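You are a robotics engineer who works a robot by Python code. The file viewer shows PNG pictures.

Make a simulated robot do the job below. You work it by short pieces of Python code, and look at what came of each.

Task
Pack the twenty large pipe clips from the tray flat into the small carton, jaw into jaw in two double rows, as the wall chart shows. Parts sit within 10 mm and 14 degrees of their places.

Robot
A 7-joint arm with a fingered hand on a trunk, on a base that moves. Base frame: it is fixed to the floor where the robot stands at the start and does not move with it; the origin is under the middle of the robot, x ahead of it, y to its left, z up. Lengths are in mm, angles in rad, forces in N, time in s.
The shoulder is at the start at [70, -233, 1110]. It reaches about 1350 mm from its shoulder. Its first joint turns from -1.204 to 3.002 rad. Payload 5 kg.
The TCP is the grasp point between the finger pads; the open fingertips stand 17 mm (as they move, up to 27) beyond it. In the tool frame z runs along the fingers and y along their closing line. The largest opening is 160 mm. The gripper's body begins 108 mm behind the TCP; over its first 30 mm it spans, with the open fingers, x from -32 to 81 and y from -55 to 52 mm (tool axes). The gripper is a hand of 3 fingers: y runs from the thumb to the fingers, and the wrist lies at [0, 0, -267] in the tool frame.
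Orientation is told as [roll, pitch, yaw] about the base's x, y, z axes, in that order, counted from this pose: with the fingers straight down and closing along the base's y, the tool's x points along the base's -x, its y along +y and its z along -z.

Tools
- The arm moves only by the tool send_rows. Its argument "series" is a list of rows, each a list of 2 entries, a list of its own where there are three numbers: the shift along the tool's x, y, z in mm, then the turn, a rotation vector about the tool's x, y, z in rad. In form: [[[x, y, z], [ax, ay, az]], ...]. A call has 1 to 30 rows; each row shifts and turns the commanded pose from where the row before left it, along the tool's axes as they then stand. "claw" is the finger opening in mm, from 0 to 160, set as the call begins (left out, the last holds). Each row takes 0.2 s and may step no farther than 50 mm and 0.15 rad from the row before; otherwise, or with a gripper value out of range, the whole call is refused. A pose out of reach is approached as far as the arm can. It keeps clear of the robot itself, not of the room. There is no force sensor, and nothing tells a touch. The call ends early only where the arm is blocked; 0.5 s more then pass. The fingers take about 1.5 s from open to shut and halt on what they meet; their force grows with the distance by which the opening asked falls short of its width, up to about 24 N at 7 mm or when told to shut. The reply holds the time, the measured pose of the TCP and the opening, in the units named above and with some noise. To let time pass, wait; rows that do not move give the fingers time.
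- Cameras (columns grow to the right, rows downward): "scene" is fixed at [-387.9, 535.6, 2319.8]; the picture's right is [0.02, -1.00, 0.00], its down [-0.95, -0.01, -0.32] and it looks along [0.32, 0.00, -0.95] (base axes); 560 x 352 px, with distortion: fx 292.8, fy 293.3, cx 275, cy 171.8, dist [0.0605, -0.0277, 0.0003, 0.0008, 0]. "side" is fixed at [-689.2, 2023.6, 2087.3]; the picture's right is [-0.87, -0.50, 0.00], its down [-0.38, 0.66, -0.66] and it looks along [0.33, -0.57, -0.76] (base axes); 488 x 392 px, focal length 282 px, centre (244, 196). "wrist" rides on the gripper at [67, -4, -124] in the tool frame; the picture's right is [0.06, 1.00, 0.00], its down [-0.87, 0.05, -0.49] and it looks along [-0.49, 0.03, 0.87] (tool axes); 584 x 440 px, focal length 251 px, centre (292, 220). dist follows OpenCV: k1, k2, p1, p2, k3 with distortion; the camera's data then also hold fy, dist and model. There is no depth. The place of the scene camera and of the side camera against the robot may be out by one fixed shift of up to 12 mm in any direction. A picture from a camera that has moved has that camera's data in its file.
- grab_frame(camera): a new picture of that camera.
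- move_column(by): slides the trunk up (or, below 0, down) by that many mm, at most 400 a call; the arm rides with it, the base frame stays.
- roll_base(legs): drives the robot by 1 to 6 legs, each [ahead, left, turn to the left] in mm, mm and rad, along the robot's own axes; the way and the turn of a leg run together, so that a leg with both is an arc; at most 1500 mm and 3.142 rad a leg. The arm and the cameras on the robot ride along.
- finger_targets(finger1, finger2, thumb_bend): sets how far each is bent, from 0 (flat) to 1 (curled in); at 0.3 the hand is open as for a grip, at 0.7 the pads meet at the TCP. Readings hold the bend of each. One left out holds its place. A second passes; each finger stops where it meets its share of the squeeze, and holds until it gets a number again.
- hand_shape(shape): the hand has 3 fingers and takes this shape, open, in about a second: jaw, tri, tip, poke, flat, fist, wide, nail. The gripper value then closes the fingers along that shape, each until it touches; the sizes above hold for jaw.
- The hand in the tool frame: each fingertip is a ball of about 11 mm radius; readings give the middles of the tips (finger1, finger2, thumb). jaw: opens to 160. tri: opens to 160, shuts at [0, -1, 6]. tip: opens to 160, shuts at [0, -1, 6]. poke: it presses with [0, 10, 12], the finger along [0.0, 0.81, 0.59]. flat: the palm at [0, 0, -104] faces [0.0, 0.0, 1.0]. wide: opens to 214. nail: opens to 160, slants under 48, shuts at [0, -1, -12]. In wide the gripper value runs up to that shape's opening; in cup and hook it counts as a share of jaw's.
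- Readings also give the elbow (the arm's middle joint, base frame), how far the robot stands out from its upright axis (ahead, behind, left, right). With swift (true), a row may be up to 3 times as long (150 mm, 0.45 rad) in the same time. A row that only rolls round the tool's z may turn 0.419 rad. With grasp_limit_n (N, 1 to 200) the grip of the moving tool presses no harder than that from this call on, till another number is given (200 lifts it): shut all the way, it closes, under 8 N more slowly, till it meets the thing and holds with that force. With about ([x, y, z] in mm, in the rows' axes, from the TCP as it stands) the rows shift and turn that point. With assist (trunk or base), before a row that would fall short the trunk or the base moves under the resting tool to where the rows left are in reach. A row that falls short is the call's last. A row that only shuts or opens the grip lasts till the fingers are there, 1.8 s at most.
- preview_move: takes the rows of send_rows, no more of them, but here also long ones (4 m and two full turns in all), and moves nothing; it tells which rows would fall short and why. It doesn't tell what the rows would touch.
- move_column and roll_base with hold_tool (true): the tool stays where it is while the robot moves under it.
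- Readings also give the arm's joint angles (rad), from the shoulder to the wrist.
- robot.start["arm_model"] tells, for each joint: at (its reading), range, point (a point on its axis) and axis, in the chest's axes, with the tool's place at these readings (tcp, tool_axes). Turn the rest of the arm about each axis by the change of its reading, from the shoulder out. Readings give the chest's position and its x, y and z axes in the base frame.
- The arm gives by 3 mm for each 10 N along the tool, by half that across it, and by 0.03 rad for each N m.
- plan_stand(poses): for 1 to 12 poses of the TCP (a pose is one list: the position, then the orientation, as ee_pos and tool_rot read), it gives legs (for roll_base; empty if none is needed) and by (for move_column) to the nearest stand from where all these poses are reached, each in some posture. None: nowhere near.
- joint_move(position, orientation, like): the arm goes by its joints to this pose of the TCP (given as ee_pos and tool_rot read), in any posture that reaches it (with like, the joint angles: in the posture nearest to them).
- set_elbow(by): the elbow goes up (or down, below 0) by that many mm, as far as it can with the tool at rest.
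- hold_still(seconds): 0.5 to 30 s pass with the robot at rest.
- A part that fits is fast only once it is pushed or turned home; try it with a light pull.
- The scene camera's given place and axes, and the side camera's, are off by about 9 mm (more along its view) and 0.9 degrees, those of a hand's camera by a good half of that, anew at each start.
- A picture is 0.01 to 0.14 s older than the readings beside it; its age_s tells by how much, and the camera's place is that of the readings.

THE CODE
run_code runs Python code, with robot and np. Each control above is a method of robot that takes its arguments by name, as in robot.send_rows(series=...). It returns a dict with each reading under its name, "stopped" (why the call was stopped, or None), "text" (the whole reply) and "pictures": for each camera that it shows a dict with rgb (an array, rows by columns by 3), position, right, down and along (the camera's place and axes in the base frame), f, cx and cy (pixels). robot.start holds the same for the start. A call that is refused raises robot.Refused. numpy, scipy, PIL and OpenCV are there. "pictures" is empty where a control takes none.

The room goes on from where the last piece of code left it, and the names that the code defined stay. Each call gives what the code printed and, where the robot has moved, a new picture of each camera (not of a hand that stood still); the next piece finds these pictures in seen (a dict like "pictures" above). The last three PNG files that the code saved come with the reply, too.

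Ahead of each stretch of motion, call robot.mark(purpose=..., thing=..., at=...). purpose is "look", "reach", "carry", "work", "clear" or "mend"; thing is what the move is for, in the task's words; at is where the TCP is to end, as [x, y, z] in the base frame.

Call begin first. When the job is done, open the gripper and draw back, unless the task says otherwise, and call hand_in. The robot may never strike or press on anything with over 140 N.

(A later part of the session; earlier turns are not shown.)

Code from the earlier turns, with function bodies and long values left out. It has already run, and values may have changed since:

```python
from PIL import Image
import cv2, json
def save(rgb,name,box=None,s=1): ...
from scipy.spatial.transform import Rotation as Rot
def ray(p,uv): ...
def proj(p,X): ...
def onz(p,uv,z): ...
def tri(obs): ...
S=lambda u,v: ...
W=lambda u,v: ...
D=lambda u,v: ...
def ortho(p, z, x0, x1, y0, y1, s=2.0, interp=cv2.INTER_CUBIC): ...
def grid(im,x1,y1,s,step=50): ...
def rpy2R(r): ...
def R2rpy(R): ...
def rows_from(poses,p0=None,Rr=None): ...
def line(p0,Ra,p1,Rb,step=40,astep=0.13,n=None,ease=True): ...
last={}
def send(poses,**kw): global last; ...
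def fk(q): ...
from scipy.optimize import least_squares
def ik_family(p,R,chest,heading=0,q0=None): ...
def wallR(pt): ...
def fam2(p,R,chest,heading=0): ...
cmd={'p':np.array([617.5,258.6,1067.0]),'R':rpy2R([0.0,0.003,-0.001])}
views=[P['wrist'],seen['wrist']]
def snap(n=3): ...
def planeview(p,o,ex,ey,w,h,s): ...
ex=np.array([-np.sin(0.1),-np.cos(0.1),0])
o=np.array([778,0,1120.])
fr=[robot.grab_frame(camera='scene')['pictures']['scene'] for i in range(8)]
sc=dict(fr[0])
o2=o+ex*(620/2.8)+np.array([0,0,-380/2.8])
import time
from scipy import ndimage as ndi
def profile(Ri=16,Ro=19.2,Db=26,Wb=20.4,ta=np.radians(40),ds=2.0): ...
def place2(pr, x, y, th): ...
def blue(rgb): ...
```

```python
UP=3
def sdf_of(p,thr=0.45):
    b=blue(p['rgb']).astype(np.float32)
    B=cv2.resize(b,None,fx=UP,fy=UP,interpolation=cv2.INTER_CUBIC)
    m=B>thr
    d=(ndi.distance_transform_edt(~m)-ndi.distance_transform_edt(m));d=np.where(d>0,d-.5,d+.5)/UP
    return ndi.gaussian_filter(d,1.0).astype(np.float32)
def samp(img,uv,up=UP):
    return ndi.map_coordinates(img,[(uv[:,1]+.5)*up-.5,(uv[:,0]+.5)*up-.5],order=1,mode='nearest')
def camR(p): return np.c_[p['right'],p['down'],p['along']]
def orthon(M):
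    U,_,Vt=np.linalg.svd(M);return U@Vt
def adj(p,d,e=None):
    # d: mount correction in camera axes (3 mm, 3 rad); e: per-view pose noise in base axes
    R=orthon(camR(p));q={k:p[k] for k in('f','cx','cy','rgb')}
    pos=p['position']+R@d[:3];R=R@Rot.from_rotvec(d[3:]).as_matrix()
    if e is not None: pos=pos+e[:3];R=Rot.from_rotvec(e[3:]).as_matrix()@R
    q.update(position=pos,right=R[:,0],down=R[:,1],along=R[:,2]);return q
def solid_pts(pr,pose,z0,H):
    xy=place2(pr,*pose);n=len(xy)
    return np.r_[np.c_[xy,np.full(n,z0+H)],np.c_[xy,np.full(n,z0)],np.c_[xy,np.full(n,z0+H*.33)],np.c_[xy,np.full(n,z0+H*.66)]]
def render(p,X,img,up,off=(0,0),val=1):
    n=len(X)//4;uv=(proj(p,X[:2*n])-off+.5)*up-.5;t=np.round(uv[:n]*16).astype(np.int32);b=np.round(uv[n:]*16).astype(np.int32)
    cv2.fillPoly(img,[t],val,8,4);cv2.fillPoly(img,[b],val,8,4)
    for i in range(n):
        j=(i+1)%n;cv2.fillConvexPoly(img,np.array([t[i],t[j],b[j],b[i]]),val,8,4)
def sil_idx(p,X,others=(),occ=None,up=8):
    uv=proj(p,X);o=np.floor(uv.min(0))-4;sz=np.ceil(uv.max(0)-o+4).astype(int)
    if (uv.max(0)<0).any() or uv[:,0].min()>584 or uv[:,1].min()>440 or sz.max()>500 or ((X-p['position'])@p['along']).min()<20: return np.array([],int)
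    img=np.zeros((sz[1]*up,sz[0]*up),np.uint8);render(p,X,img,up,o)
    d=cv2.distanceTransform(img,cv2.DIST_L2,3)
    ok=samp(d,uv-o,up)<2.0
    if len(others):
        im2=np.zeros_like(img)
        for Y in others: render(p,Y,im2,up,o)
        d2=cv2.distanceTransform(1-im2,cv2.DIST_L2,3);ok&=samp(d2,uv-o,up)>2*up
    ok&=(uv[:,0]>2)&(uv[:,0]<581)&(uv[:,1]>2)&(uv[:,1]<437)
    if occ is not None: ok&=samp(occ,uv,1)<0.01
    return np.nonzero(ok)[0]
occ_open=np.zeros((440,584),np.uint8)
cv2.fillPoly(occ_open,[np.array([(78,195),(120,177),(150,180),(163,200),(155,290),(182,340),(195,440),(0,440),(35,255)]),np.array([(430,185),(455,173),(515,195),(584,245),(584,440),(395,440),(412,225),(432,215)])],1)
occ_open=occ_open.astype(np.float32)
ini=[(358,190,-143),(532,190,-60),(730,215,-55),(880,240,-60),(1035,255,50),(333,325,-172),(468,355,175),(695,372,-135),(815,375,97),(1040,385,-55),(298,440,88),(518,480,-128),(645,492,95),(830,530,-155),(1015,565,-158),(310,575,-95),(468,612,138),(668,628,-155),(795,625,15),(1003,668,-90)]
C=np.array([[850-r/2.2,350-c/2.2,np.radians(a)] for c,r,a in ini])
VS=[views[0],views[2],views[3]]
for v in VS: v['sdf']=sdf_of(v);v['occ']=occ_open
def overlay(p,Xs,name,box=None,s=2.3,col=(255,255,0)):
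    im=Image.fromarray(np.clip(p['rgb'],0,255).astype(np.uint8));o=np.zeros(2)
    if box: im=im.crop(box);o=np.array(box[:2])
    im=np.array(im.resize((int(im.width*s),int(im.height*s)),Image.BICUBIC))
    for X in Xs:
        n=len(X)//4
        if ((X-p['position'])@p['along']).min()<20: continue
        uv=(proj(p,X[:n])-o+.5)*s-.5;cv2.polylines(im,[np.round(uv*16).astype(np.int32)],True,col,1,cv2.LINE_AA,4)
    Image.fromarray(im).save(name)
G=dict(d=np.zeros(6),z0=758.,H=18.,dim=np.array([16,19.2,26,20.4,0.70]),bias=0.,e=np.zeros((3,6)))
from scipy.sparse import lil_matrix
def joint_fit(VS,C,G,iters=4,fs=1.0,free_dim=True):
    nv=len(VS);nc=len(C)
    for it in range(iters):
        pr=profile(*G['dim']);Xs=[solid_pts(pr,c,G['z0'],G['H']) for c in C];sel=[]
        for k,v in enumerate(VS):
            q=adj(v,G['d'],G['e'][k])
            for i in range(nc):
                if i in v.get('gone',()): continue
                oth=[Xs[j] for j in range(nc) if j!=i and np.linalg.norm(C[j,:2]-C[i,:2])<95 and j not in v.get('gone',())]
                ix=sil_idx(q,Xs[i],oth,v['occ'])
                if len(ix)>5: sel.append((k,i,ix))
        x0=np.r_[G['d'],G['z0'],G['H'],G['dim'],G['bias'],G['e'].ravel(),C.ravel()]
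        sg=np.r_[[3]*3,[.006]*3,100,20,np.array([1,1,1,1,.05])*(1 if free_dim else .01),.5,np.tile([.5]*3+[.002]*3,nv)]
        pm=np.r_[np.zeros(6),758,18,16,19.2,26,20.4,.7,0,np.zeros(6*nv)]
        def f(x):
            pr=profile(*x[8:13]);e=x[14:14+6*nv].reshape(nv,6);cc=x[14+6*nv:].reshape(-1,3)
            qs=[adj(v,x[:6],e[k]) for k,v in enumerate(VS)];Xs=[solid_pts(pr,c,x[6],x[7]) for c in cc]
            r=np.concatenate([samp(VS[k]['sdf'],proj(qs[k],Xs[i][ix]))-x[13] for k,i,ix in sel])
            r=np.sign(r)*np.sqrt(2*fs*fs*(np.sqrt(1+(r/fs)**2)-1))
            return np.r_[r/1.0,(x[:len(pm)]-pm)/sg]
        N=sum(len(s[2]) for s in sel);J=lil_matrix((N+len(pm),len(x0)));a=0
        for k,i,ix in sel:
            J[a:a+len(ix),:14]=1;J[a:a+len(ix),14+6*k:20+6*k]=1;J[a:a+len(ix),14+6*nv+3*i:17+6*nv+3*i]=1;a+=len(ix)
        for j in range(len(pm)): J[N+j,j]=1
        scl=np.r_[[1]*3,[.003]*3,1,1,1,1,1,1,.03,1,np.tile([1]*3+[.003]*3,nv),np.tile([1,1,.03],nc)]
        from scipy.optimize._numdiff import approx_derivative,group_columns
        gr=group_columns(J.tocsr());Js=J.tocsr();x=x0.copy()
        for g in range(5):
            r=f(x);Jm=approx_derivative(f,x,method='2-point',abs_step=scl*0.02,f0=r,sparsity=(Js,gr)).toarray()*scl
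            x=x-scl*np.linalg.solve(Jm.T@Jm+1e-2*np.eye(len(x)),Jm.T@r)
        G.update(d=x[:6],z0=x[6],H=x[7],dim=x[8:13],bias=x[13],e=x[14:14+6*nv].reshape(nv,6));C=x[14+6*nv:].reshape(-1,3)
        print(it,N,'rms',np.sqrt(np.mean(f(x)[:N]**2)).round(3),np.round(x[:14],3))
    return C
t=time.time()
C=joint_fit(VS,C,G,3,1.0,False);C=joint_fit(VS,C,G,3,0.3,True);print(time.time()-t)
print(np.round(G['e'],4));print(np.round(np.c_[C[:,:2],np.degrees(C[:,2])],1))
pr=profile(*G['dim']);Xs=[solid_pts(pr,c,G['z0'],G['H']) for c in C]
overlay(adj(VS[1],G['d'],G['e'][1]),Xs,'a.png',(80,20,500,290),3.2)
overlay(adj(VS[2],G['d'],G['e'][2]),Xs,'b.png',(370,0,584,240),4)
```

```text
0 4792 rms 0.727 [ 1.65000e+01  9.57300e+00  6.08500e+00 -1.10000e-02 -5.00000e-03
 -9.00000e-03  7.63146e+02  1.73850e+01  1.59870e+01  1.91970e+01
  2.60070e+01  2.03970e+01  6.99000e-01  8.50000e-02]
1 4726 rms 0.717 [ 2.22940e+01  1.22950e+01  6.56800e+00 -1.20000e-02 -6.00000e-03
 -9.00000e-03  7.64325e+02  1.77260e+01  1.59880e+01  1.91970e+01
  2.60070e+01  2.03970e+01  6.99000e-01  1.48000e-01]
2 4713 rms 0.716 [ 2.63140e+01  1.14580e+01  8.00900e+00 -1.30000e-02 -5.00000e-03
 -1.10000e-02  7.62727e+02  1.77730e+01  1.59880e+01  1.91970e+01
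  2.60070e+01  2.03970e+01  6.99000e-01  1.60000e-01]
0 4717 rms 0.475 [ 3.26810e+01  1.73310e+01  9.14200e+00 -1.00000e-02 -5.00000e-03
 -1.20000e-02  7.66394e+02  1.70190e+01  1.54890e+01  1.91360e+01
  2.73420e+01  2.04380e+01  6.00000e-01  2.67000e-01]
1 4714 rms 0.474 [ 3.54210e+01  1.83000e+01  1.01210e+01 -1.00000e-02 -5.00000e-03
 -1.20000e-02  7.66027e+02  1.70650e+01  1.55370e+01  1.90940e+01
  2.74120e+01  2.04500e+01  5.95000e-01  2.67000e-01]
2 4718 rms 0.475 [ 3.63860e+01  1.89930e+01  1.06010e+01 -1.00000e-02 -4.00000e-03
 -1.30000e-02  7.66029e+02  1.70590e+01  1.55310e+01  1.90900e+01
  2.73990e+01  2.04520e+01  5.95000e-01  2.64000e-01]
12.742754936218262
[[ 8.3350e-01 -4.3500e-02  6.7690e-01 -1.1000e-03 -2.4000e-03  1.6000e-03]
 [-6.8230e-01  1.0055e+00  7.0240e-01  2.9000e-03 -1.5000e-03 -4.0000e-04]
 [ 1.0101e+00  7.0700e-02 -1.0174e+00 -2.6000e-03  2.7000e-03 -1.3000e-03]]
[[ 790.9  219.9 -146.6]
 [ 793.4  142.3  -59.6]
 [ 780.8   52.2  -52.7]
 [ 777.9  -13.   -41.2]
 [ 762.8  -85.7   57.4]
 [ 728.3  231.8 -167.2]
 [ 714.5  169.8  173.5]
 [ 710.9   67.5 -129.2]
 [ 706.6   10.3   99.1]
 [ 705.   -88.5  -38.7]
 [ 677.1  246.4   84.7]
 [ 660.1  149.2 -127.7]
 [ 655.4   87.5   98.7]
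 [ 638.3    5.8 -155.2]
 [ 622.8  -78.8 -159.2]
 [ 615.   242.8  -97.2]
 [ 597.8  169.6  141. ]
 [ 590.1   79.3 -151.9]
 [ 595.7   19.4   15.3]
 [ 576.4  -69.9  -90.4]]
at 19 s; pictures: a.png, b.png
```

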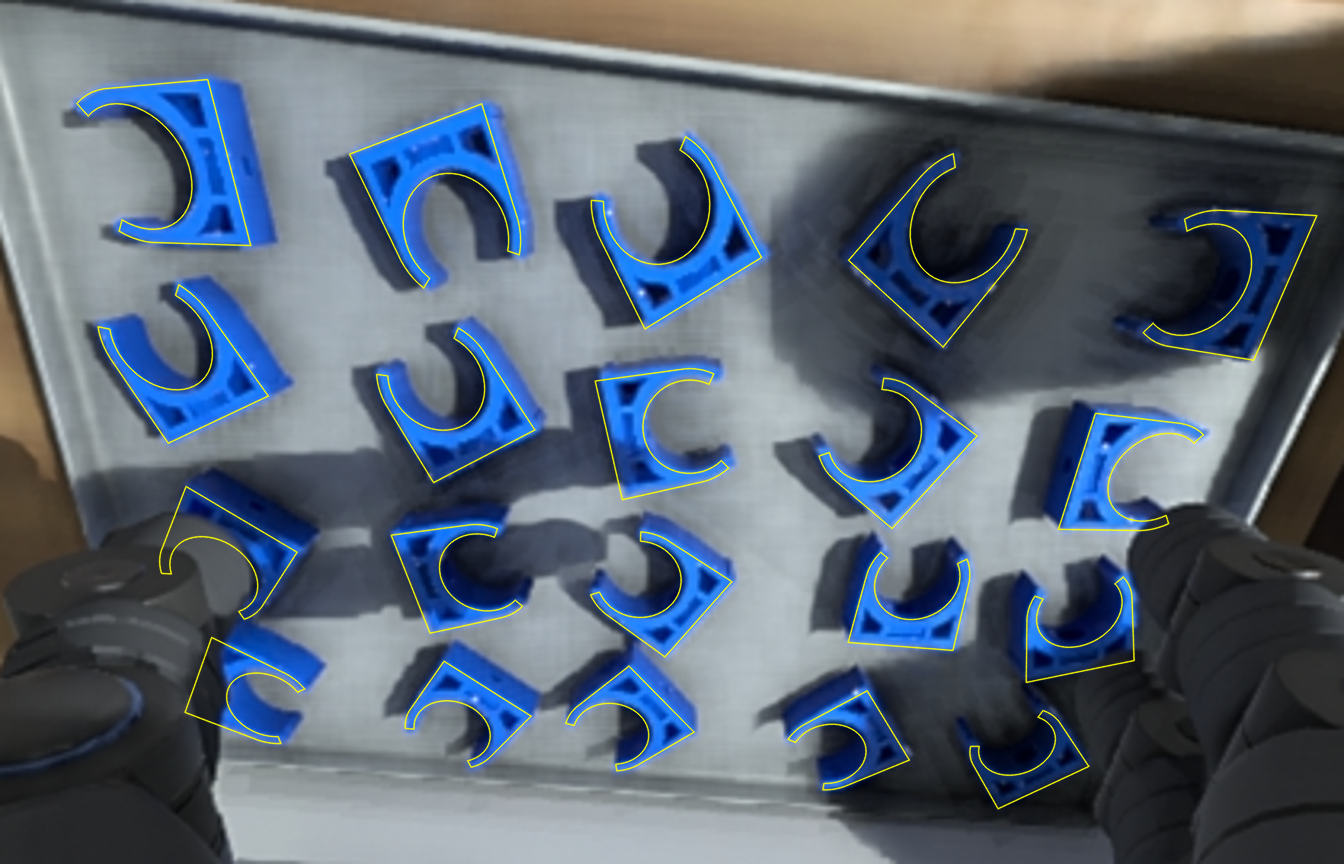

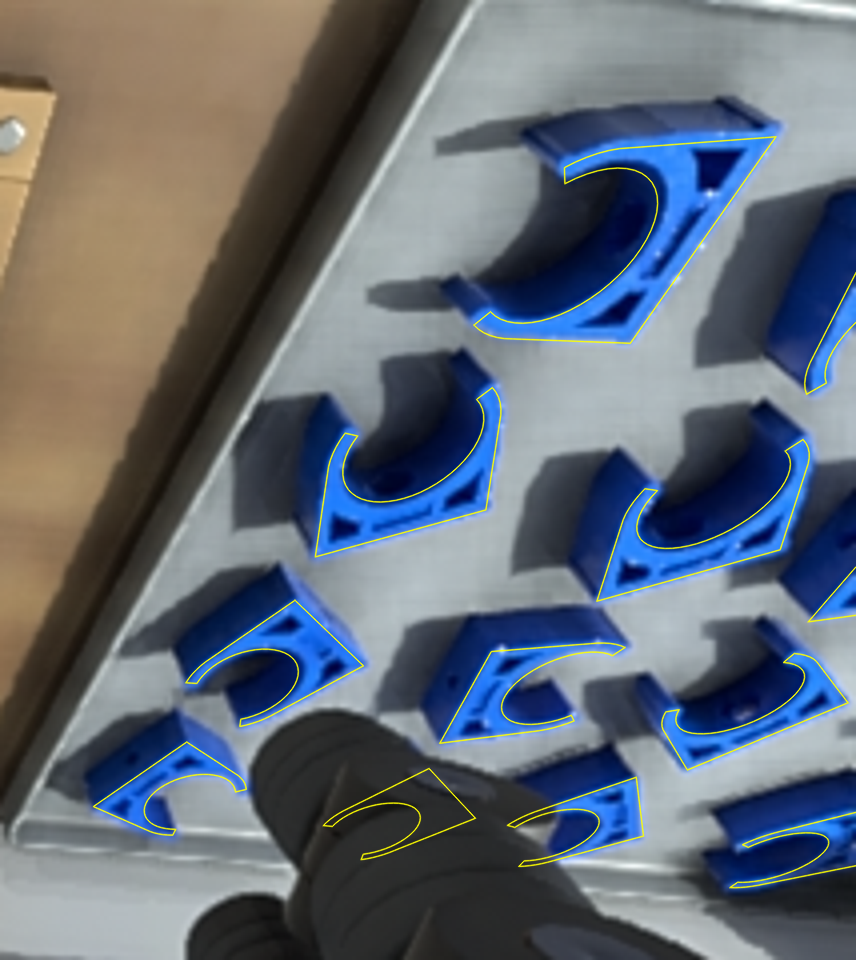

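```python
def toolpose(r): return np.array(r['ee_pos']),rpy2R(r['tool_rot'])
tp,tR=toolpose(last)
v=views[3]
Mpos=tR.T@(v['position']-tp);MR=tR.T@orthon(camR(v));print(Mpos,MR)
camT=dict(position=Mpos,right=MR[:,0],down=MR[:,1],along=MR[:,2],f=v['f'],cx=v['cx'],cy=v['cy'],rgb=v['rgb'])
print(last['fingertips'])
def ball_outline(cam,c,r=11,n=60):
    d=np.array(c)-cam['position'];L=np.linalg.norm(d);d=d/L
    a=np.cross(d,[0.3,0.5,0.7]);a/=np.linalg.norm(a);b=np.cross(d,a);t=np.linspace(0,2*np.pi,n)
    s=r/L;return proj(cam,cam['position']+L*(np.sqrt(1-s*s)*d+s*(np.cos(t)[:,None]*a+np.sin(t)[:,None]*b)))
def draw(rgb,curves,name,box=None,s=2.3,gamma=1.0,closed=True):
    im=Image.fromarray((255*(np.clip(rgb,0,255)/255)**gamma).astype(np.uint8));o=np.zeros(2)
    if box: im=im.crop(box);o=np.array(box[:2])
    im=np.array(im.resize((int(im.width*s),int(im.height*s)),Image.BICUBIC))
    for c in curves:
        col=(255,255,0)
        if isinstance(c,tuple): c,col=c
        cv2.polylines(im,[np.round(((c-o+.5)*s-.5)*16).astype(np.int32)],closed,col,1,cv2.LINE_AA,4)
    Image.fromarray(im).save(name)
draw(v['rgb'],[ball_outline(camT,c) for c in last['fingertips']],'a.png',(40,150,584,320),2.6,0.6)
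```

```text
[  65.29380672   -6.88252507 -125.62053834] [[ 6.22558023e-02 -8.68298267e-01 -4.92120245e-01]
 [ 9.98059812e-01  5.46109781e-02  2.99040668e-02]
 [ 9.09518526e-04 -4.93027141e-01  8.70013455e-01]]
[[15.0, 90.4, 6.9], [-15.6, 89.9, 6.6], [-0.1, -92.7, 5.1]]
at 19 s; pictures: a.png
```

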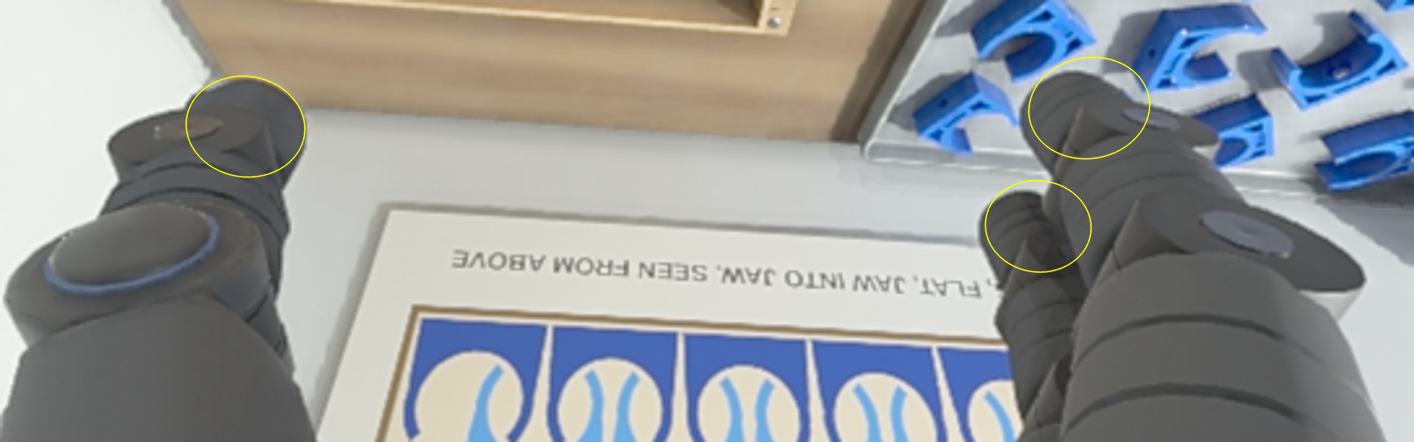

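```python
VS=[views[1],views[2],views[3]]
for v in VS: v['sdf']=sdf_of(v);v['occ']=occ_open
C0=np.array([[850-r/2.2,350-c/2.2,np.radians(a)] for c,r,a in ini]);C0[:,2]=C[:,2]
G=dict(d=np.zeros(6),z0=760.,H=17.,dim=np.array([16,19.2,26,20.4,0.70]),bias=0.,e=np.zeros((3,6)))
import inspect
np.set_printoptions(suppress=True,linewidth=160)
C=joint_fit(VS,C0,G,3,1.0,False);C=joint_fit(VS,C,G,3,0.3,True)
print(np.round(G['e'],4));print(np.round(np.c_[C[:,:2],np.degrees(C[:,2])],1))
cq=adj(camT,G['d']);print(cq['position'])
draw(v['rgb'],[ball_outline(cq,c) for c in last['fingertips']],'a.png',(40,150,584,320),2.6,0.6)
```

```text
0 4816 rms 0.753 [ 18.439   9.171   6.477  -0.012  -0.005  -0.01  762.665  17.524  15.985  19.195  26.008  20.396   0.699   0.106]
1 4724 rms 0.735 [ 22.278  10.693   7.998  -0.013  -0.005  -0.011 762.283  17.684  15.987  19.196  26.007  20.397   0.699   0.135]
2 4715 rms 0.734 [ 22.026  13.003   6.845  -0.013  -0.007  -0.01  764.558  17.716  15.987  19.196  26.007  20.397   0.699   0.14 ]
0 4724 rms 0.485 [ 31.386  18.195   9.625  -0.01   -0.006  -0.012 766.847  16.838  15.468  19.045  27.365  20.419   0.591   0.213]
1 4729 rms 0.484 [ 37.005  18.744  10.809  -0.01   -0.005  -0.013 766.073  16.857  15.498  19.017  27.404  20.435   0.587   0.21 ]
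2 4727 rms 0.484 [ 38.966  19.183  11.896  -0.01   -0.004  -0.014 765.34   16.856  15.507  19.002  27.423  20.431   0.587   0.204]
[[ 0.8061  0.0597  0.7124 -0.0013 -0.0027  0.0016]
 [-0.6679  0.9212  0.6911  0.0028 -0.0014 -0.0003]
 [ 1.0373  0.1245 -1.0505 -0.0024  0.0027 -0.0012]]
[[ 791.7  222.3 -148.9]
 [ 794.   144.7  -59.7]
 [ 781.6   54.8  -52.6]
 [ 778.8  -10.3  -41.2]
 [ 763.7  -83.    57.7]
 [ 728.7  234.1 -166. ]
 [ 715.   172.1  173.7]
 [ 711.8   70.1 -129.2]
 [ 707.6   13.    99.7]
 [ 706.1  -85.8  -38.7]
 [ 677.7  248.8   84.9]
 [ 660.8  151.5 -127.6]
 [ 656.3   89.8   98.5]
 [ 639.3    8.3 -155.1]
 [ 623.8  -76.3 -159.1]
 [ 615.8  245.1  -97. ]
 [ 598.3  172.1  141.1]
 [ 591.    81.6 -151.7]
 [ 596.7   21.8   15.4]
 [ 577.5  -67.4  -90.4]]
[  45.20875973   33.41170751 -124.69271229]
at 19 s; pictures: a.png
```

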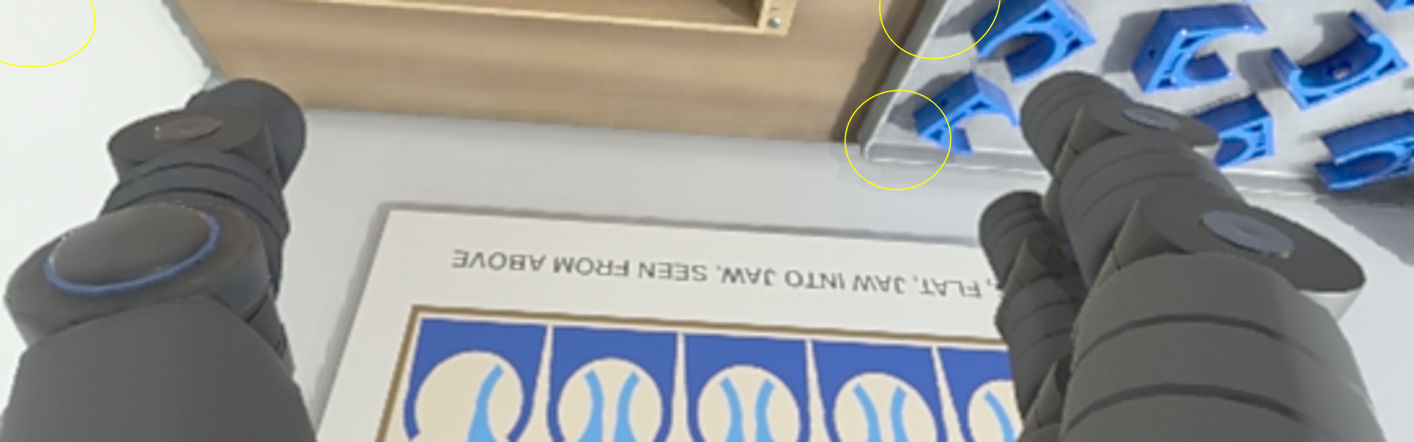

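```python
def prep(v):
    v['sdf']=sdf_of(v);g=ndi.gaussian_filter(v['sdf'],2.0);v['gy'],v['gx']=np.gradient(g)
    v['Rc']=np.asarray(v['rgb'],np.float32)[...,0]
def edge_peak(ch,uv,n,rng_=1.5,sign=1):
    ts=np.arange(-rng_-.6,rng_+.61,0.1)
    pts=uv[:,None,:]+ts[None,:,None]*n[:,None,:]
    val=ndi.map_coordinates(ch,[pts[...,1],pts[...,0]],order=3,mode='nearest')
    d=sign*(val[:,12:]-val[:,:-12]);k=d.argmax(1);tt=ts[6:-6][k]
    return tt,d.max(1),(k>0)&(k<d.shape[1]-1)
def corr(v,uv,fine=True):
    t=uv.copy()
    for i in range(2):
        n=np.c_[samp(v['gx'],t),samp(v['gy'],t)];m=np.linalg.norm(n,axis=1);n/=m[:,None]+1e-9
        t=t-n*samp(v['sdf'],t)[:,None]
    w=(m*UP>0.6).astype(float)
    if fine:
        tt,st,ok=edge_peak(v['Rc'],t,n,1.3)
        t=t+n*np.where(ok,tt,0)[:,None];w*=ok*np.clip(st/25,0,1)
    return t,n,w
def gn(f,x,scl,iters=3):
    for g in range(iters):
        r=f(x);J=np.array([(f(x+np.eye(len(x))[j]*scl[j]*1e-3)-r)/1e-3 for j in range(len(x))]).T
        x=x-scl*np.linalg.solve(J.T@J+1e-6*np.eye(len(x)),J.T@r)
    return x,J
for v in VS: prep(v)
# fingertip outline points
gray=np.asarray(views[2]['rgb'],np.float32).mean(2);gray3=np.asarray(views[3]['rgb'],np.float32).mean(2)
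tips0=np.array([[15.2,90.3,6.8],[-15.3,89.9,6.4],[-0.1,-92.7,5.1]])
save(255*(np.clip(views[3]['rgb'],0,255)/255)**.6,'a.png',(70,165,190,255),10)
save(255*(np.clip(views[3]['rgb'],0,255)/255)**.6,'b.png',(400,165,520,275),10)
def joint_fit(VS,C,G,iters=4,fs=1.0,free_dim=True,fine=True,sig=2.0,extra=None):
    nv=len(VS);nc=len(C)
    for it in range(iters):
        pr=profile(*G['dim']);Xs=[solid_pts(pr,c,G['z0'],G['H']) for c in C];sel=[]
        for k,v in enumerate(VS):
            q=adj(v,G['d'],G['e'][k])
            for i in range(nc):
                if i in v.get('gone',()): continue
                oth=[Xs[j] for j in range(nc) if j!=i and np.linalg.norm(C[j,:2]-C[i,:2])<95 and j not in v.get('gone',())]
                ix=sil_idx(q,Xs[i],oth,v['occ'])
                if len(ix)>5:
                    uv=proj(q,Xs[i][ix]);t,n,w=corr(v,uv,fine);r=((uv-t)*n).sum(1)-G['bias']
                    sel.append((k,i,ix,t,n,w/np.sqrt(1+(r/fs)**2)))
        x0=np.r_[G['d'],G['z0'],G['H'],G['dim'],G['bias'],G['e'].ravel(),C.ravel()]
        sg=np.r_[[3]*3,[.006]*3,100,20,np.array([1,1,1,1,.05])*(1 if free_dim else .01),.1,np.tile([.5]*3+[.002]*3,nv)]
        pm=np.r_[np.zeros(6),758,18,16,19.2,26,20.4,.7,0,np.zeros(6*nv)]
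        def f(x):
            pr=profile(*x[8:13]);e=x[14:14+6*nv].reshape(nv,6);cc=x[14+6*nv:].reshape(-1,3)
            qs=[adj(v,x[:6],e[k]) for k,v in enumerate(VS)];Xs=[solid_pts(pr,c,x[6],x[7]) for c in cc]
            r=np.concatenate([w*(((proj(qs[k],Xs[i][ix])-t)*n).sum(1)-x[13]) for k,i,ix,t,n,w in sel])
            return np.r_[r/sig,(x[:len(pm)]-pm)/sg,extra(x[:6]) if extra else []]
        N=sum(len(s[2]) for s in sel)
        scl=np.r_[[1]*3,[.003]*3,1,1,1,1,1,1,.03,1,np.tile([1]*3+[.003]*3,nv),np.tile([1,1,.03],nc)]
        x,J=gn(f,x0,scl,1)
        G.update(d=x[:6],z0=x[6],H=x[7],dim=x[8:13],bias=x[13],e=x[14:14+6*nv].reshape(nv,6));C=x[14+6*nv:].reshape(-1,3)
        print(it,N,'rms',(sig*np.sqrt(np.mean(f(x)[:N]**2))).round(3),np.round(x[:14],3))
    G['sel']=sel
    return C
C=C-np.array([17,38,0])
G=dict(d=np.array([0,0,0,-.01,-.005,-.012]),z0=765.,H=17.,dim=np.array([16,19.2,26,20.4,0.70]),bias=0.,e=np.zeros((3,6)))
C=joint_fit(VS,C,G,6,1.5,False,False);C=joint_fit(VS,C,G,6,0.5,True,True,1.0)
print(np.round(G['e'],4));print(np.round(np.c_[C[:,:2],np.degrees(C[:,2])],1))
```

```text
0 4693 rms 0.956 [ -0.525  -0.771  -1.477  -0.009  -0.003  -0.009 765.924  16.287  16.003  19.197  26.     20.4     0.7    -0.191]
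1 4713 rms 0.814 [ -0.597  -0.448  -0.786  -0.009  -0.003  -0.009 764.693  16.587  16.001  19.197  26.     20.4     0.7    -0.128]
2 4736 rms 0.745 [ -0.629   0.446   0.306  -0.01   -0.004  -0.009 763.965  16.806  15.999  19.198  26.001  20.4     0.7    -0.053]
3 4725 rms 0.699 [ -0.626   0.941   0.756  -0.01   -0.004  -0.009 763.625  16.911  15.998  19.197  26.001  20.399   0.7    -0.003]
4 4748 rms 0.668 [ -0.55    1.286   0.75   -0.01   -0.005  -0.008 763.669  17.016  15.997  19.198  26.001  20.399   0.7     0.03 ]
5 4759 rms 0.657 [ -0.417   1.313   0.508  -0.01   -0.006  -0.008 763.832  17.07   15.997  19.198  26.001  20.398   0.7     0.053]
0 4772 rms 0.24 [ -0.38    0.559  -0.373  -0.009  -0.005  -0.007 764.6    17.233  15.907  19.22   26.67   20.429   0.671   0.05 ]
1 4736 rms 0.231 [ -0.449   0.373  -0.51   -0.008  -0.004  -0.007 764.499  17.198  15.921  19.266  27.018  20.49    0.66    0.06 ]
2 4755 rms 0.225 [ -0.493   0.07   -0.547  -0.008  -0.004  -0.007 764.291  17.123  15.883  19.344  27.208  20.554   0.654   0.085]
3 4771 rms 0.222 [ -0.481  -0.02   -0.615  -0.007  -0.003  -0.007 764.285  17.034  15.895  19.363  27.275  20.565   0.652   0.079]
4 4784 rms 0.22 [ -0.465  -0.08   -0.7    -0.007  -0.003  -0.006 764.314  17.005  15.907  19.357  27.308  20.561   0.65    0.079]
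5 4769 rms 0.219 [ -0.461  -0.165  -0.765  -0.007  -0.003  -0.006 764.308  17.014  15.928  19.343  27.33   20.552   0.649   0.077]
[[ 0.1299 -0.048   0.2386 -0.0011 -0.0004  0.0007]
 [-0.108  -0.0605 -0.2093 -0.0002 -0.0002 -0.0001]
 [-0.022   0.1085 -0.0295  0.0007 -0.0002  0.0001]]
[[ 769.   183.1 -150.3]
 [ 768.4  104.6  -57.8]
 [ 755.7   15.3  -54. ]
 [ 752.9  -49.9  -41.1]
 [ 736.3 -122.2   56.7]
 [ 704.3  195.1 -167.9]
 [ 690.5  132.7  174.7]
 [ 686.3   31.1 -130. ]
 [ 681.   -26.7   99.1]
 [ 678.7 -124.2  -38.7]
 [ 653.1  209.7   85.4]
 [ 635.7  112.5 -129.6]
 [ 630.1   50.8   97.9]
 [ 613.8  -30.5 -155.2]
 [ 597.9 -115.3 -159.4]
 [ 592.2  205.4  -97.7]
 [ 573.5  133.   139.4]
 [ 565.8   43.4 -151.7]
 [ 570.9  -16.6   14.9]
 [ 551.5 -106.2  -90.8]]
at 19 s; pictures: a.png, b.png
```

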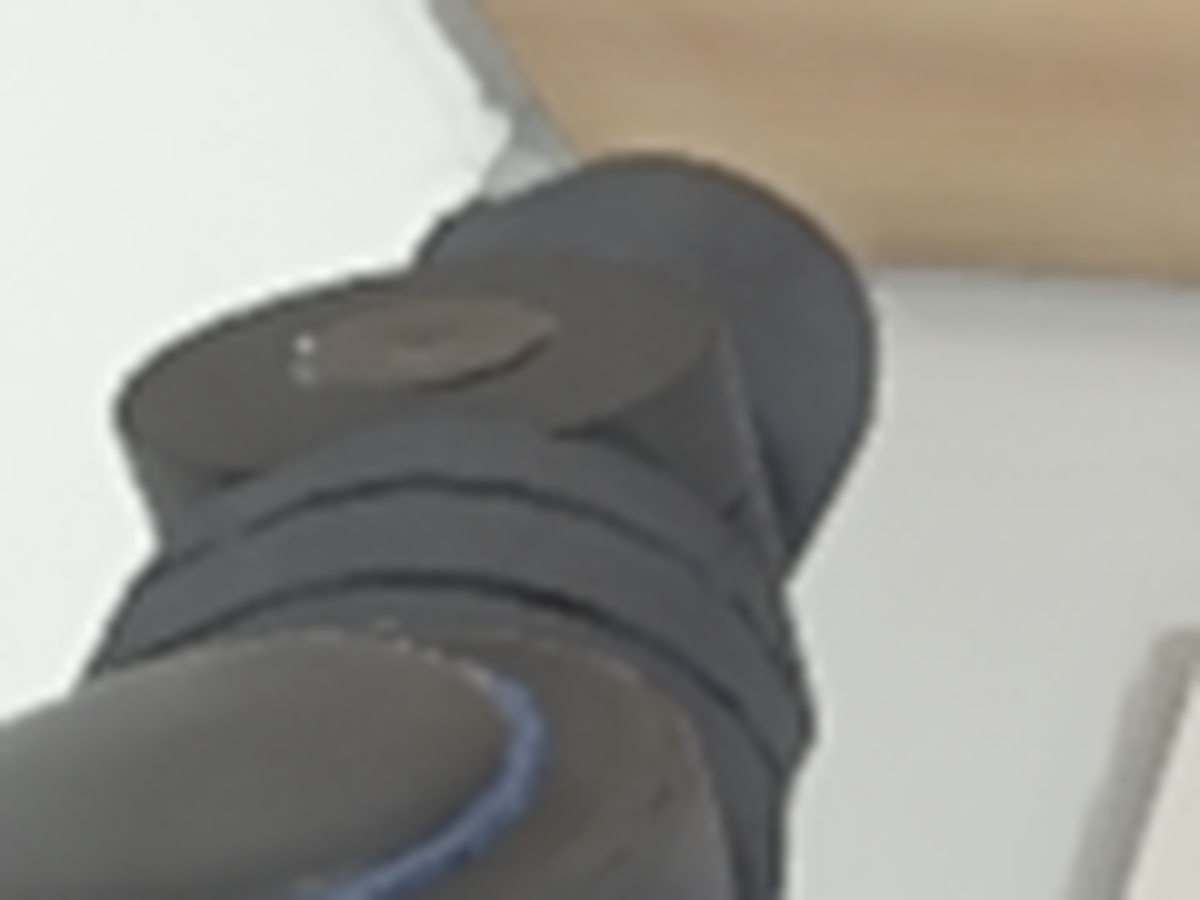

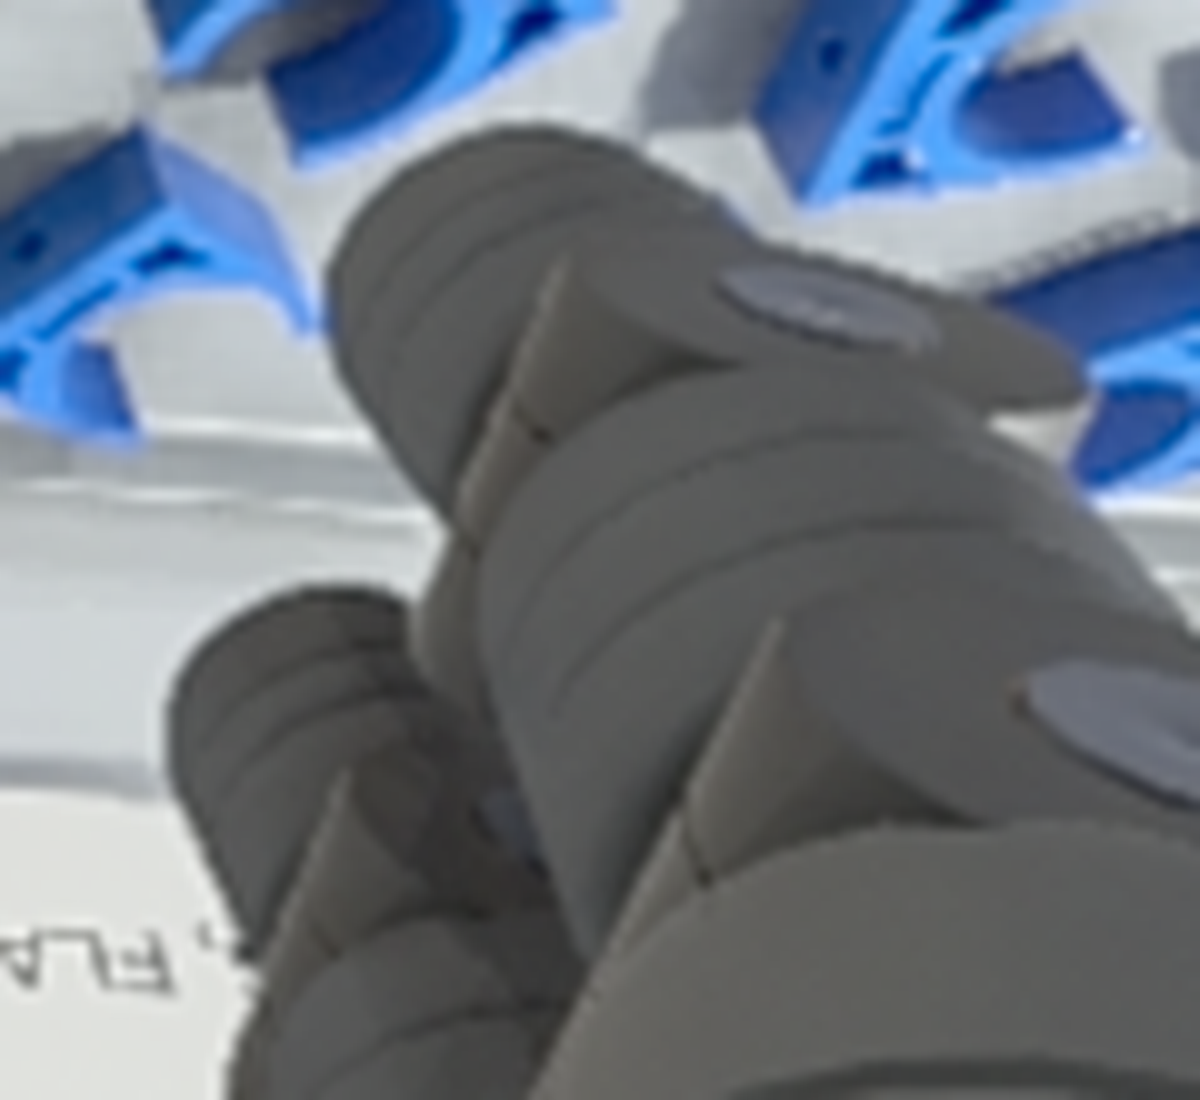

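```python
def zoom(p,box,s,name,gamma=1.0,step=10):
    im=Image.fromarray((255*(np.clip(p['rgb'],0,255)/255)**gamma).astype(np.uint8)).crop(box)
    im=np.array(im.resize((int(im.width*s),int(im.height*s)),Image.BICUBIC))
    for u in range(-(-box[0]//step)*step,box[2],step):
        c=int((u-box[0]+.5)*s);cv2.line(im,(c,0),(c,8),(255,0,0),1);cv2.putText(im,str(u),(c-10,20),0,0.38,(255,0,0),1)
    for w in range(-(-box[1]//step)*step,box[3],step):
        c=int((w-box[1]+.5)*s);cv2.line(im,(0,c),(8,c),(255,0,0),1);cv2.putText(im,str(w),(10,c+4),0,0.38,(255,0,0),1)
    Image.fromarray(im).save(name)
zoom(views[3],(30,0,190,170),7,'a.png',0.8)
zoom(views[3],(270,5,400,175),7,'b.png',0.8)
zoom(views[2],(0,30,100,210),6,'c.png',0.8)
```

```text
at 19 s; pictures: a.png, b.png, c.png
```

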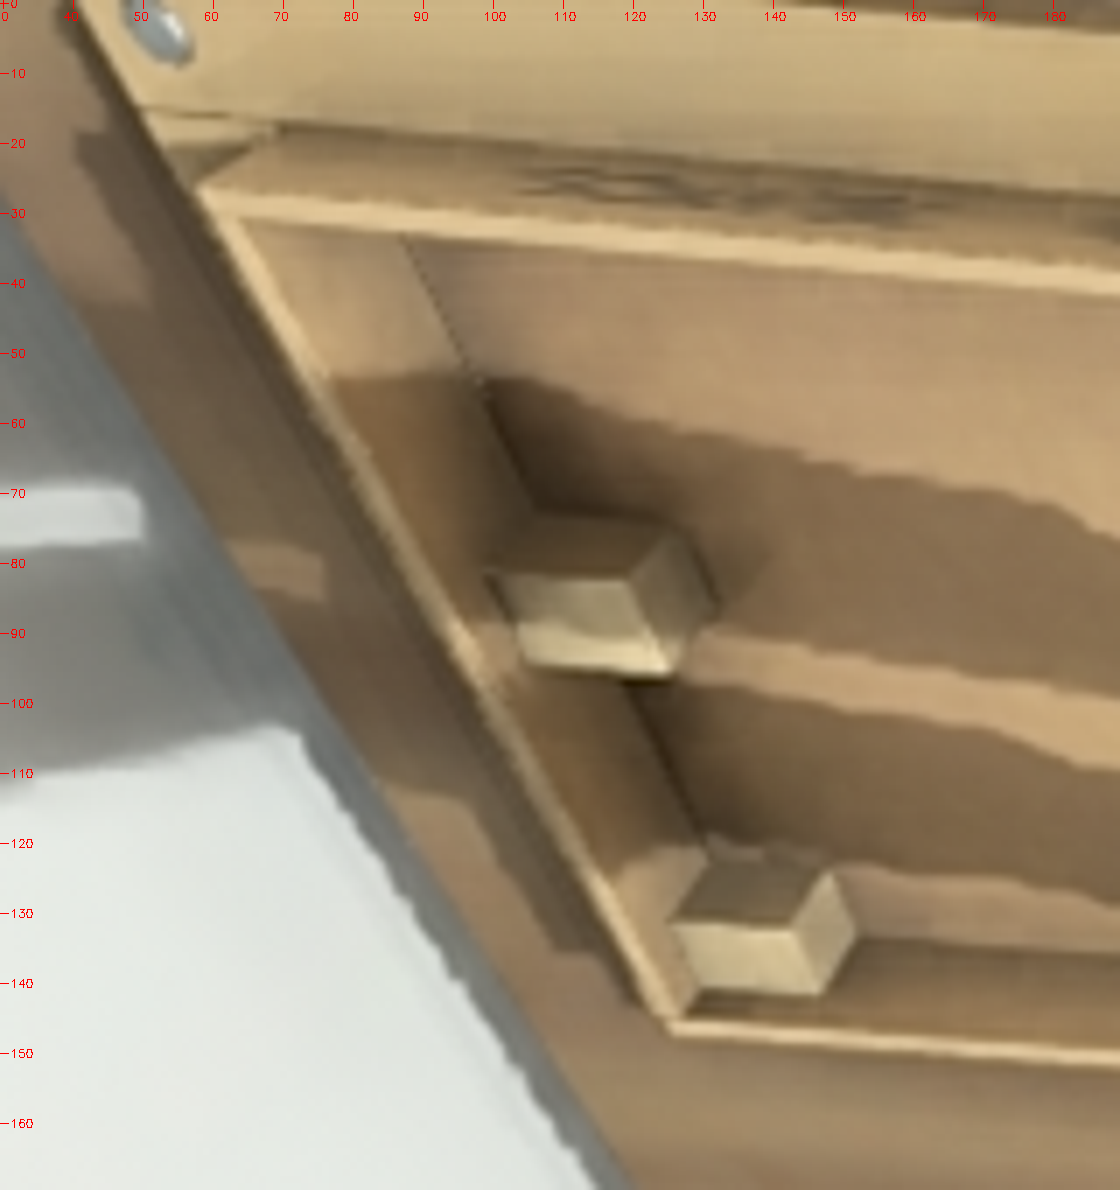

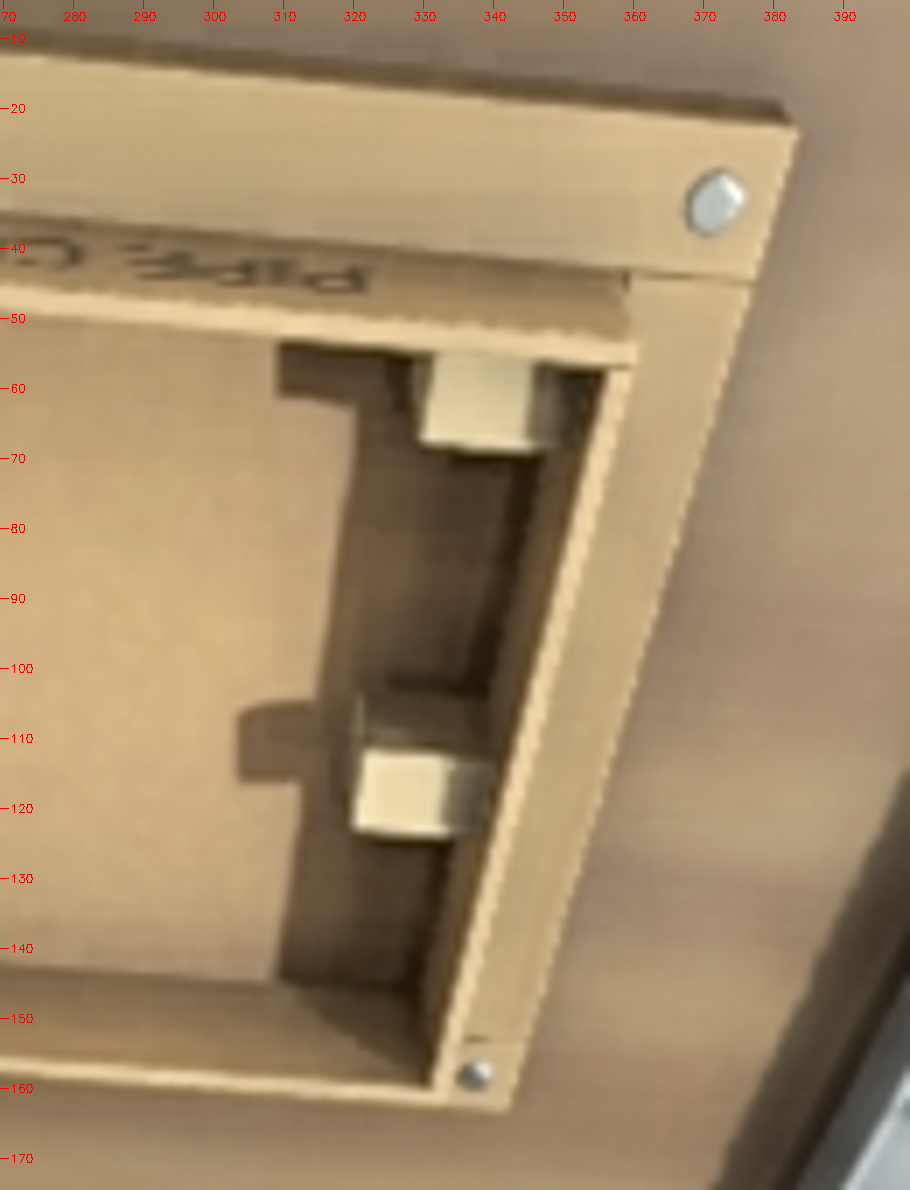

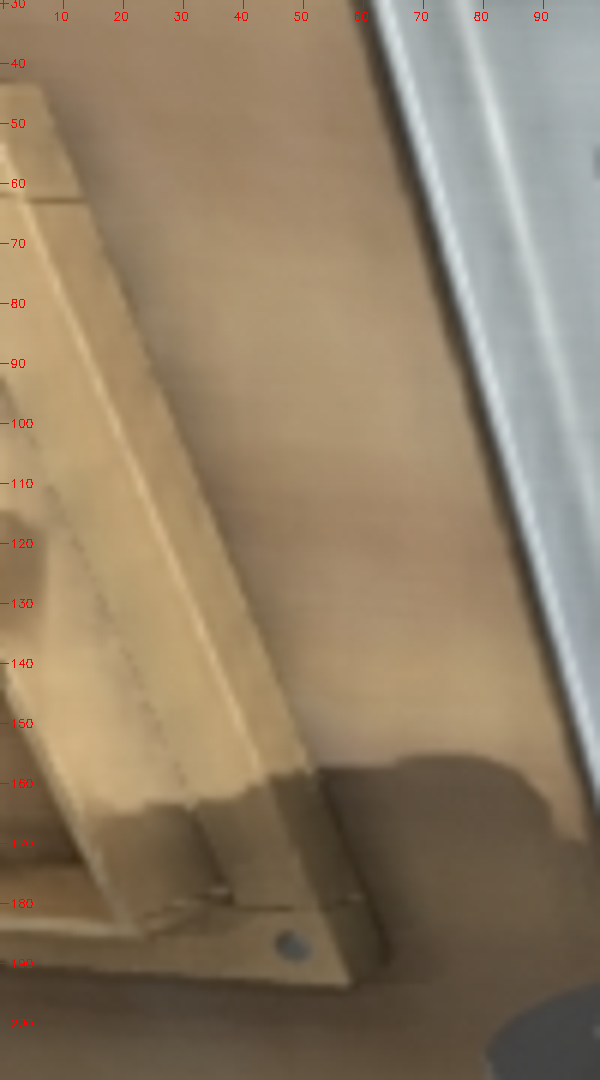

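```python
q2=adj(views[2],G['d'],G['e'][1]);q3=adj(views[3],G['d'],G['e'][2])
A_=lambda u,v:(q3,np.array([30+u/7-.5,v/7-.5]));B_=lambda u,v:(q3,np.array([270+u/7-.5,5+v/7-.5]));C_=lambda u,v:(q2,np.array([u/6-.5,30+v/6-.5]))
print('screw',tri([B_(476,1075),C_(292,945)]));print('frame',tri([B_(510,1111),C_(352,988)]));print('rim',tri([B_(446,1108),C_(143,936)]))
# carton frame: a (toward far wall), b (to the left)
def cart_pts(x):
    cx,cy,ph,L,Wd,t,zf,zr,bl,bd,bh,m=x
    l,w=L/2,Wd/2
    pts=[(-w-t,-l-t,zr),(-w,-l,zr),(w+t,-l-t,zr),(w,-l,zr),
      (-m-bd,-l+bl,zf+bh),(-m,-l+bl,zf+bh),(-m-bd,-l,zf+bh),(-m,-l,zf+bh),(-m-bd,-l+bl,zf),(-m,-l+bl,zf),
      (w-2*m-bd,-l+bl,zf+bh),(w-2*m,-l+bl,zf+bh),(w-2*m-bd,-l,zf+bh),(w-2*m-bd,-l+bl,zf),(w-2*m,-l+bl,zf),
      (-w-t,l+t,zr),(-w,l,zr),(w,l,zr),(w+t,l+t,zr),(w,l,zf),(m,l-bl,zf+bh),(m+bd,l-bl,zf+bh),(-w+2*m+bd,l-bl,zf+bh),
      (w+t,l+t,zr),(w,l,zr)]
    pts=np.array(pts);Rz=Rot.from_euler('z',ph).as_matrix()
    return pts@Rz.T+[cx,cy,0]
obs=[A_(197,188),A_(240,218),A_(668,1036),A_(682,1019),A_(625,577),A_(675,677),A_(485,572),A_(528,667),A_(680,522),A_(722,608),
 A_(790,926),A_(822,995),A_(668,920),A_(832,868),A_(858,932),B_(637,345),B_(607,366),B_(432,1091),B_(446,1108),B_(412,990),B_(362,749),B_(353,832),B_(420,444),C_(143,936),C_(120,921)]
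def fc(x): return np.concatenate([proj(p,X)[0]-uv for (p,uv),X in zip(obs,cart_pts(x))])
s=least_squares(fc,[585,-365,-.1,238,112,3,765,790,20,12,17,1],loss='soft_l1',f_scale=.5);print(np.round(s.x,3));print(np.round(s.fun.reshape(-1,2),1).T)
cart=s.x
print('shelf corner',tri([(adj(views[1],G['d'],G['e'][0]),np.array([331.5,58.5])),(q2,np.array([1303/2.3-.5,58/2.3-.5]))]))
```

```text
screw (array([ 664.21615697, -243.8914813 ,  771.76535256]), [array([-0. ,  0.1]), array([ 0.1, -0.1])])
frame (array([ 673.57307553, -236.68979752,  771.38247085]), [array([-0.1,  0.4]), array([ 0.2, -0.4])])
rim (array([ 655.02929047, -251.19481165,  790.46181149]), [array([ 0.1, -0.3]), array([-0.1,  0.3])])
[ 583.528 -367.464   -0.109  239.78   111.49     2.962  763.448  789.838   19.806   13.034   18.124    0.103]
[[-0.2 -0.1  0.9  0.3  0.1 -0.8 -0.9  0.2  0.1 -0.2  0.2  0.1  0.   0.   0.5  0.1 -0.1 -0.4 -0.4  1.3  0.5 -0.1 -0.1  0.  -0.1]
 [ 0.1  0.6 -0.5 -0.   0.5 -0.5 -0.5 -0.7 -0.3  0.5  0.5  0.2  0.  -0.4 -0.  -0.1  0.5 -0.1 -0.5  0.4  0.3 -0.3 -0.2  0.3  0.1]]
shelf corner (array([526.45899525, 305.23872982, 756.44585181]), [array([-0. ,  0.4]), array([ 0.2, -0.6])])
at 19 s; pictures: none, as the robot has not moved
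```

```python
p2=np.array([590,-130,880.]);R2=rpy2R([0,0,-0.109])
robot.mark(purpose='reach',thing='first pipe clip',at=p2.tolist())
r=robot.hand_shape(shape='nail');print(r['fingertips'],r['bend'],r['finger_gap'])
r=send(line(cmd['p'],cmd['R'],p2,R2),claw=22);print(r['text'])
v=snap(5);views.append(v);v['r']=r
draw(v['rgb'],[ball_outline(adj(camT,G['d']),c) for c in r['fingertips']],'a.png',None,2.3,0.6)
```

```text
[[15.0, 90.4, 6.9], [-15.6, 89.9, 6.6], [-0.1, -92.7, 5.1]] [0.3, 0.3, 0.3] 159.9
t 21.3 pos [588.6, -129.1, 880.8] err [-1.4  0.9  0.8] [-0.    -0.004  0.004] gap 72.2 stop None
time: 21.3
ee_pos: [588.6, -129.1, 880.8]
tool_rot: [0.0, -0.004, -0.105]
finger_gap: 72.2
shape: nail
bend: [0.58, 0.58, 0.49]
fingertips: [[14.2, 37.9, -4.5], [-15.4, 37.7, -4.2], [-0.2, -55.0, 4.5]]
joint angles: [1.834, 1.299, -2.166, 1.976, -1.227, -0.075, 0.752]
elbow: [254.4, -346.5, 1388.7]
joints allow a turn about the tool's z of: [2.269, -3.665]
trunk travel left (down, up): [-750.0, 190.0]
robot x, y, heading: [-1.0, 418.5, 0.003]
stands out: [659.0, 280.0, 280.0, 865.0]
chest position: [4.8, 411.4, 1362.4]
chest axes: [[1.0, 0.0017, -0.0036], [-0.0017, 1.0, 0.0055], [0.0036, -0.0055, 1.0]]
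at 22 s; pictures: scene, wrist, side, a.png
```

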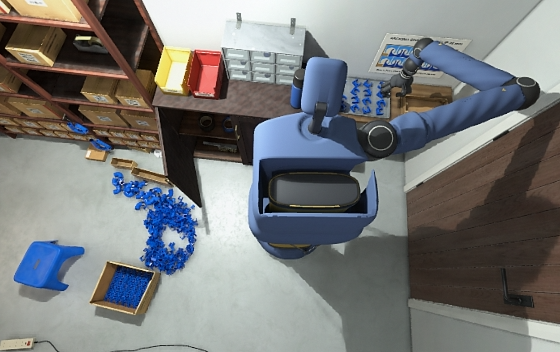

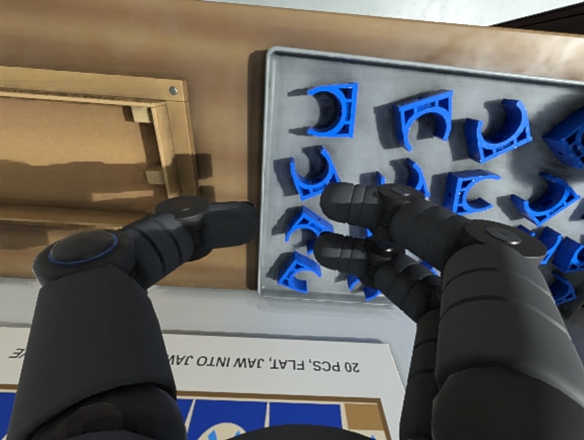

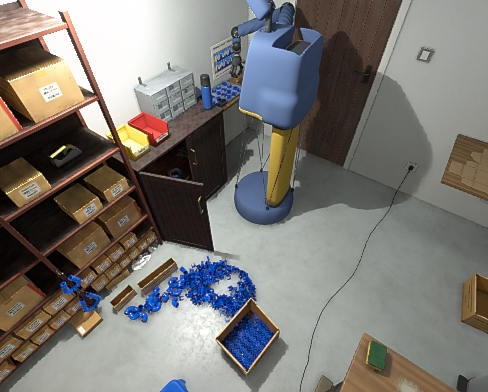

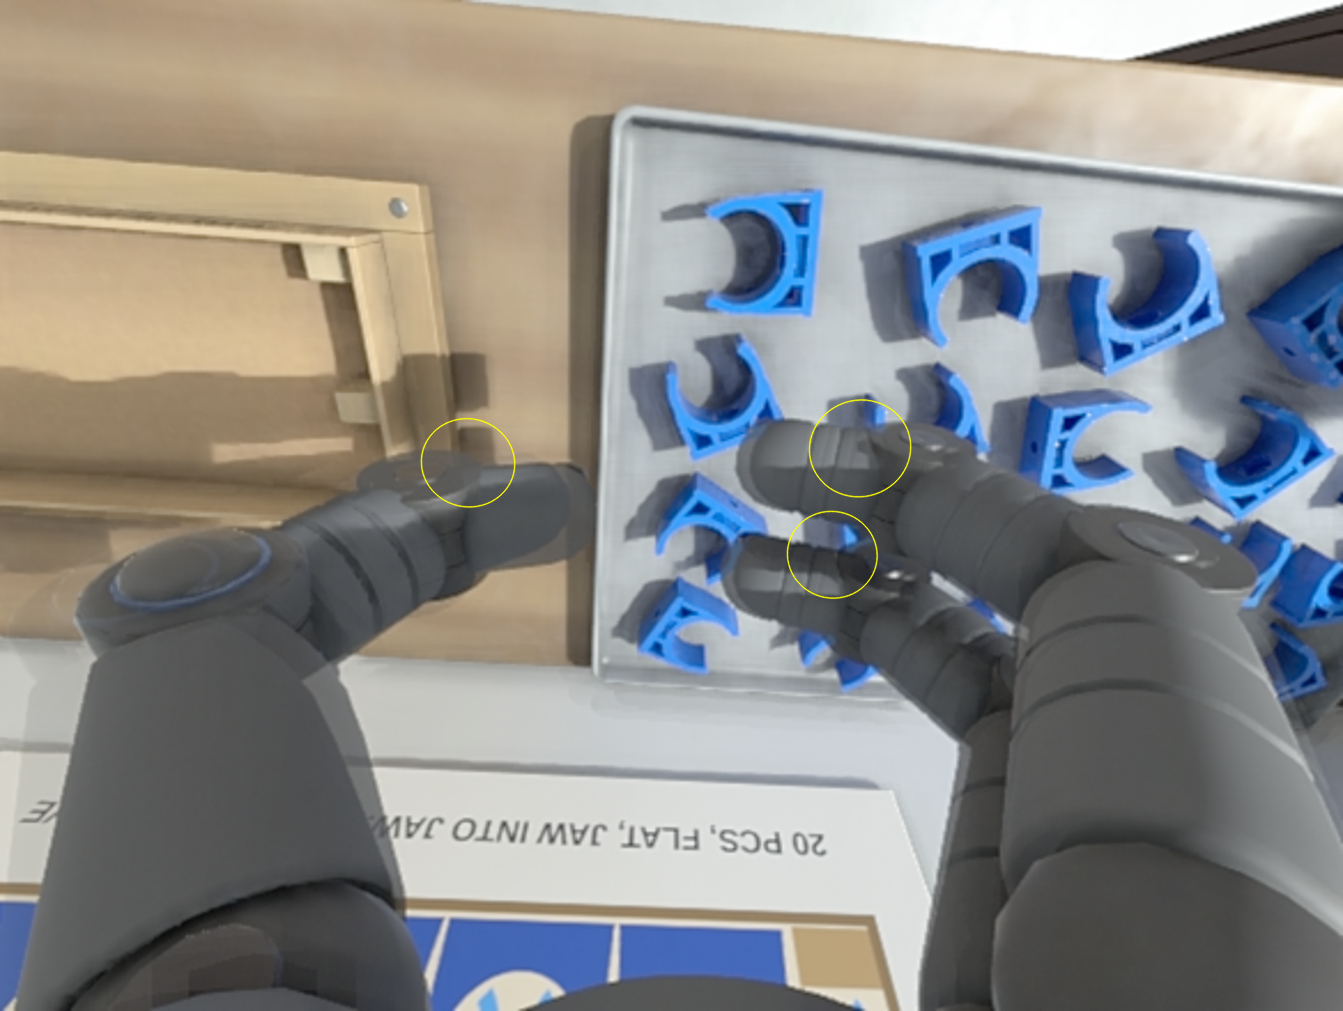

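```python
g=robot.grab_frame(camera='wrist');print(g['text'])
v=snap(5);views[-1]=v
zoom(v,(120,160,460,320),4,'a.png',0.55,20)
```

```text
taken
at 22 s; pictures: a.png
```

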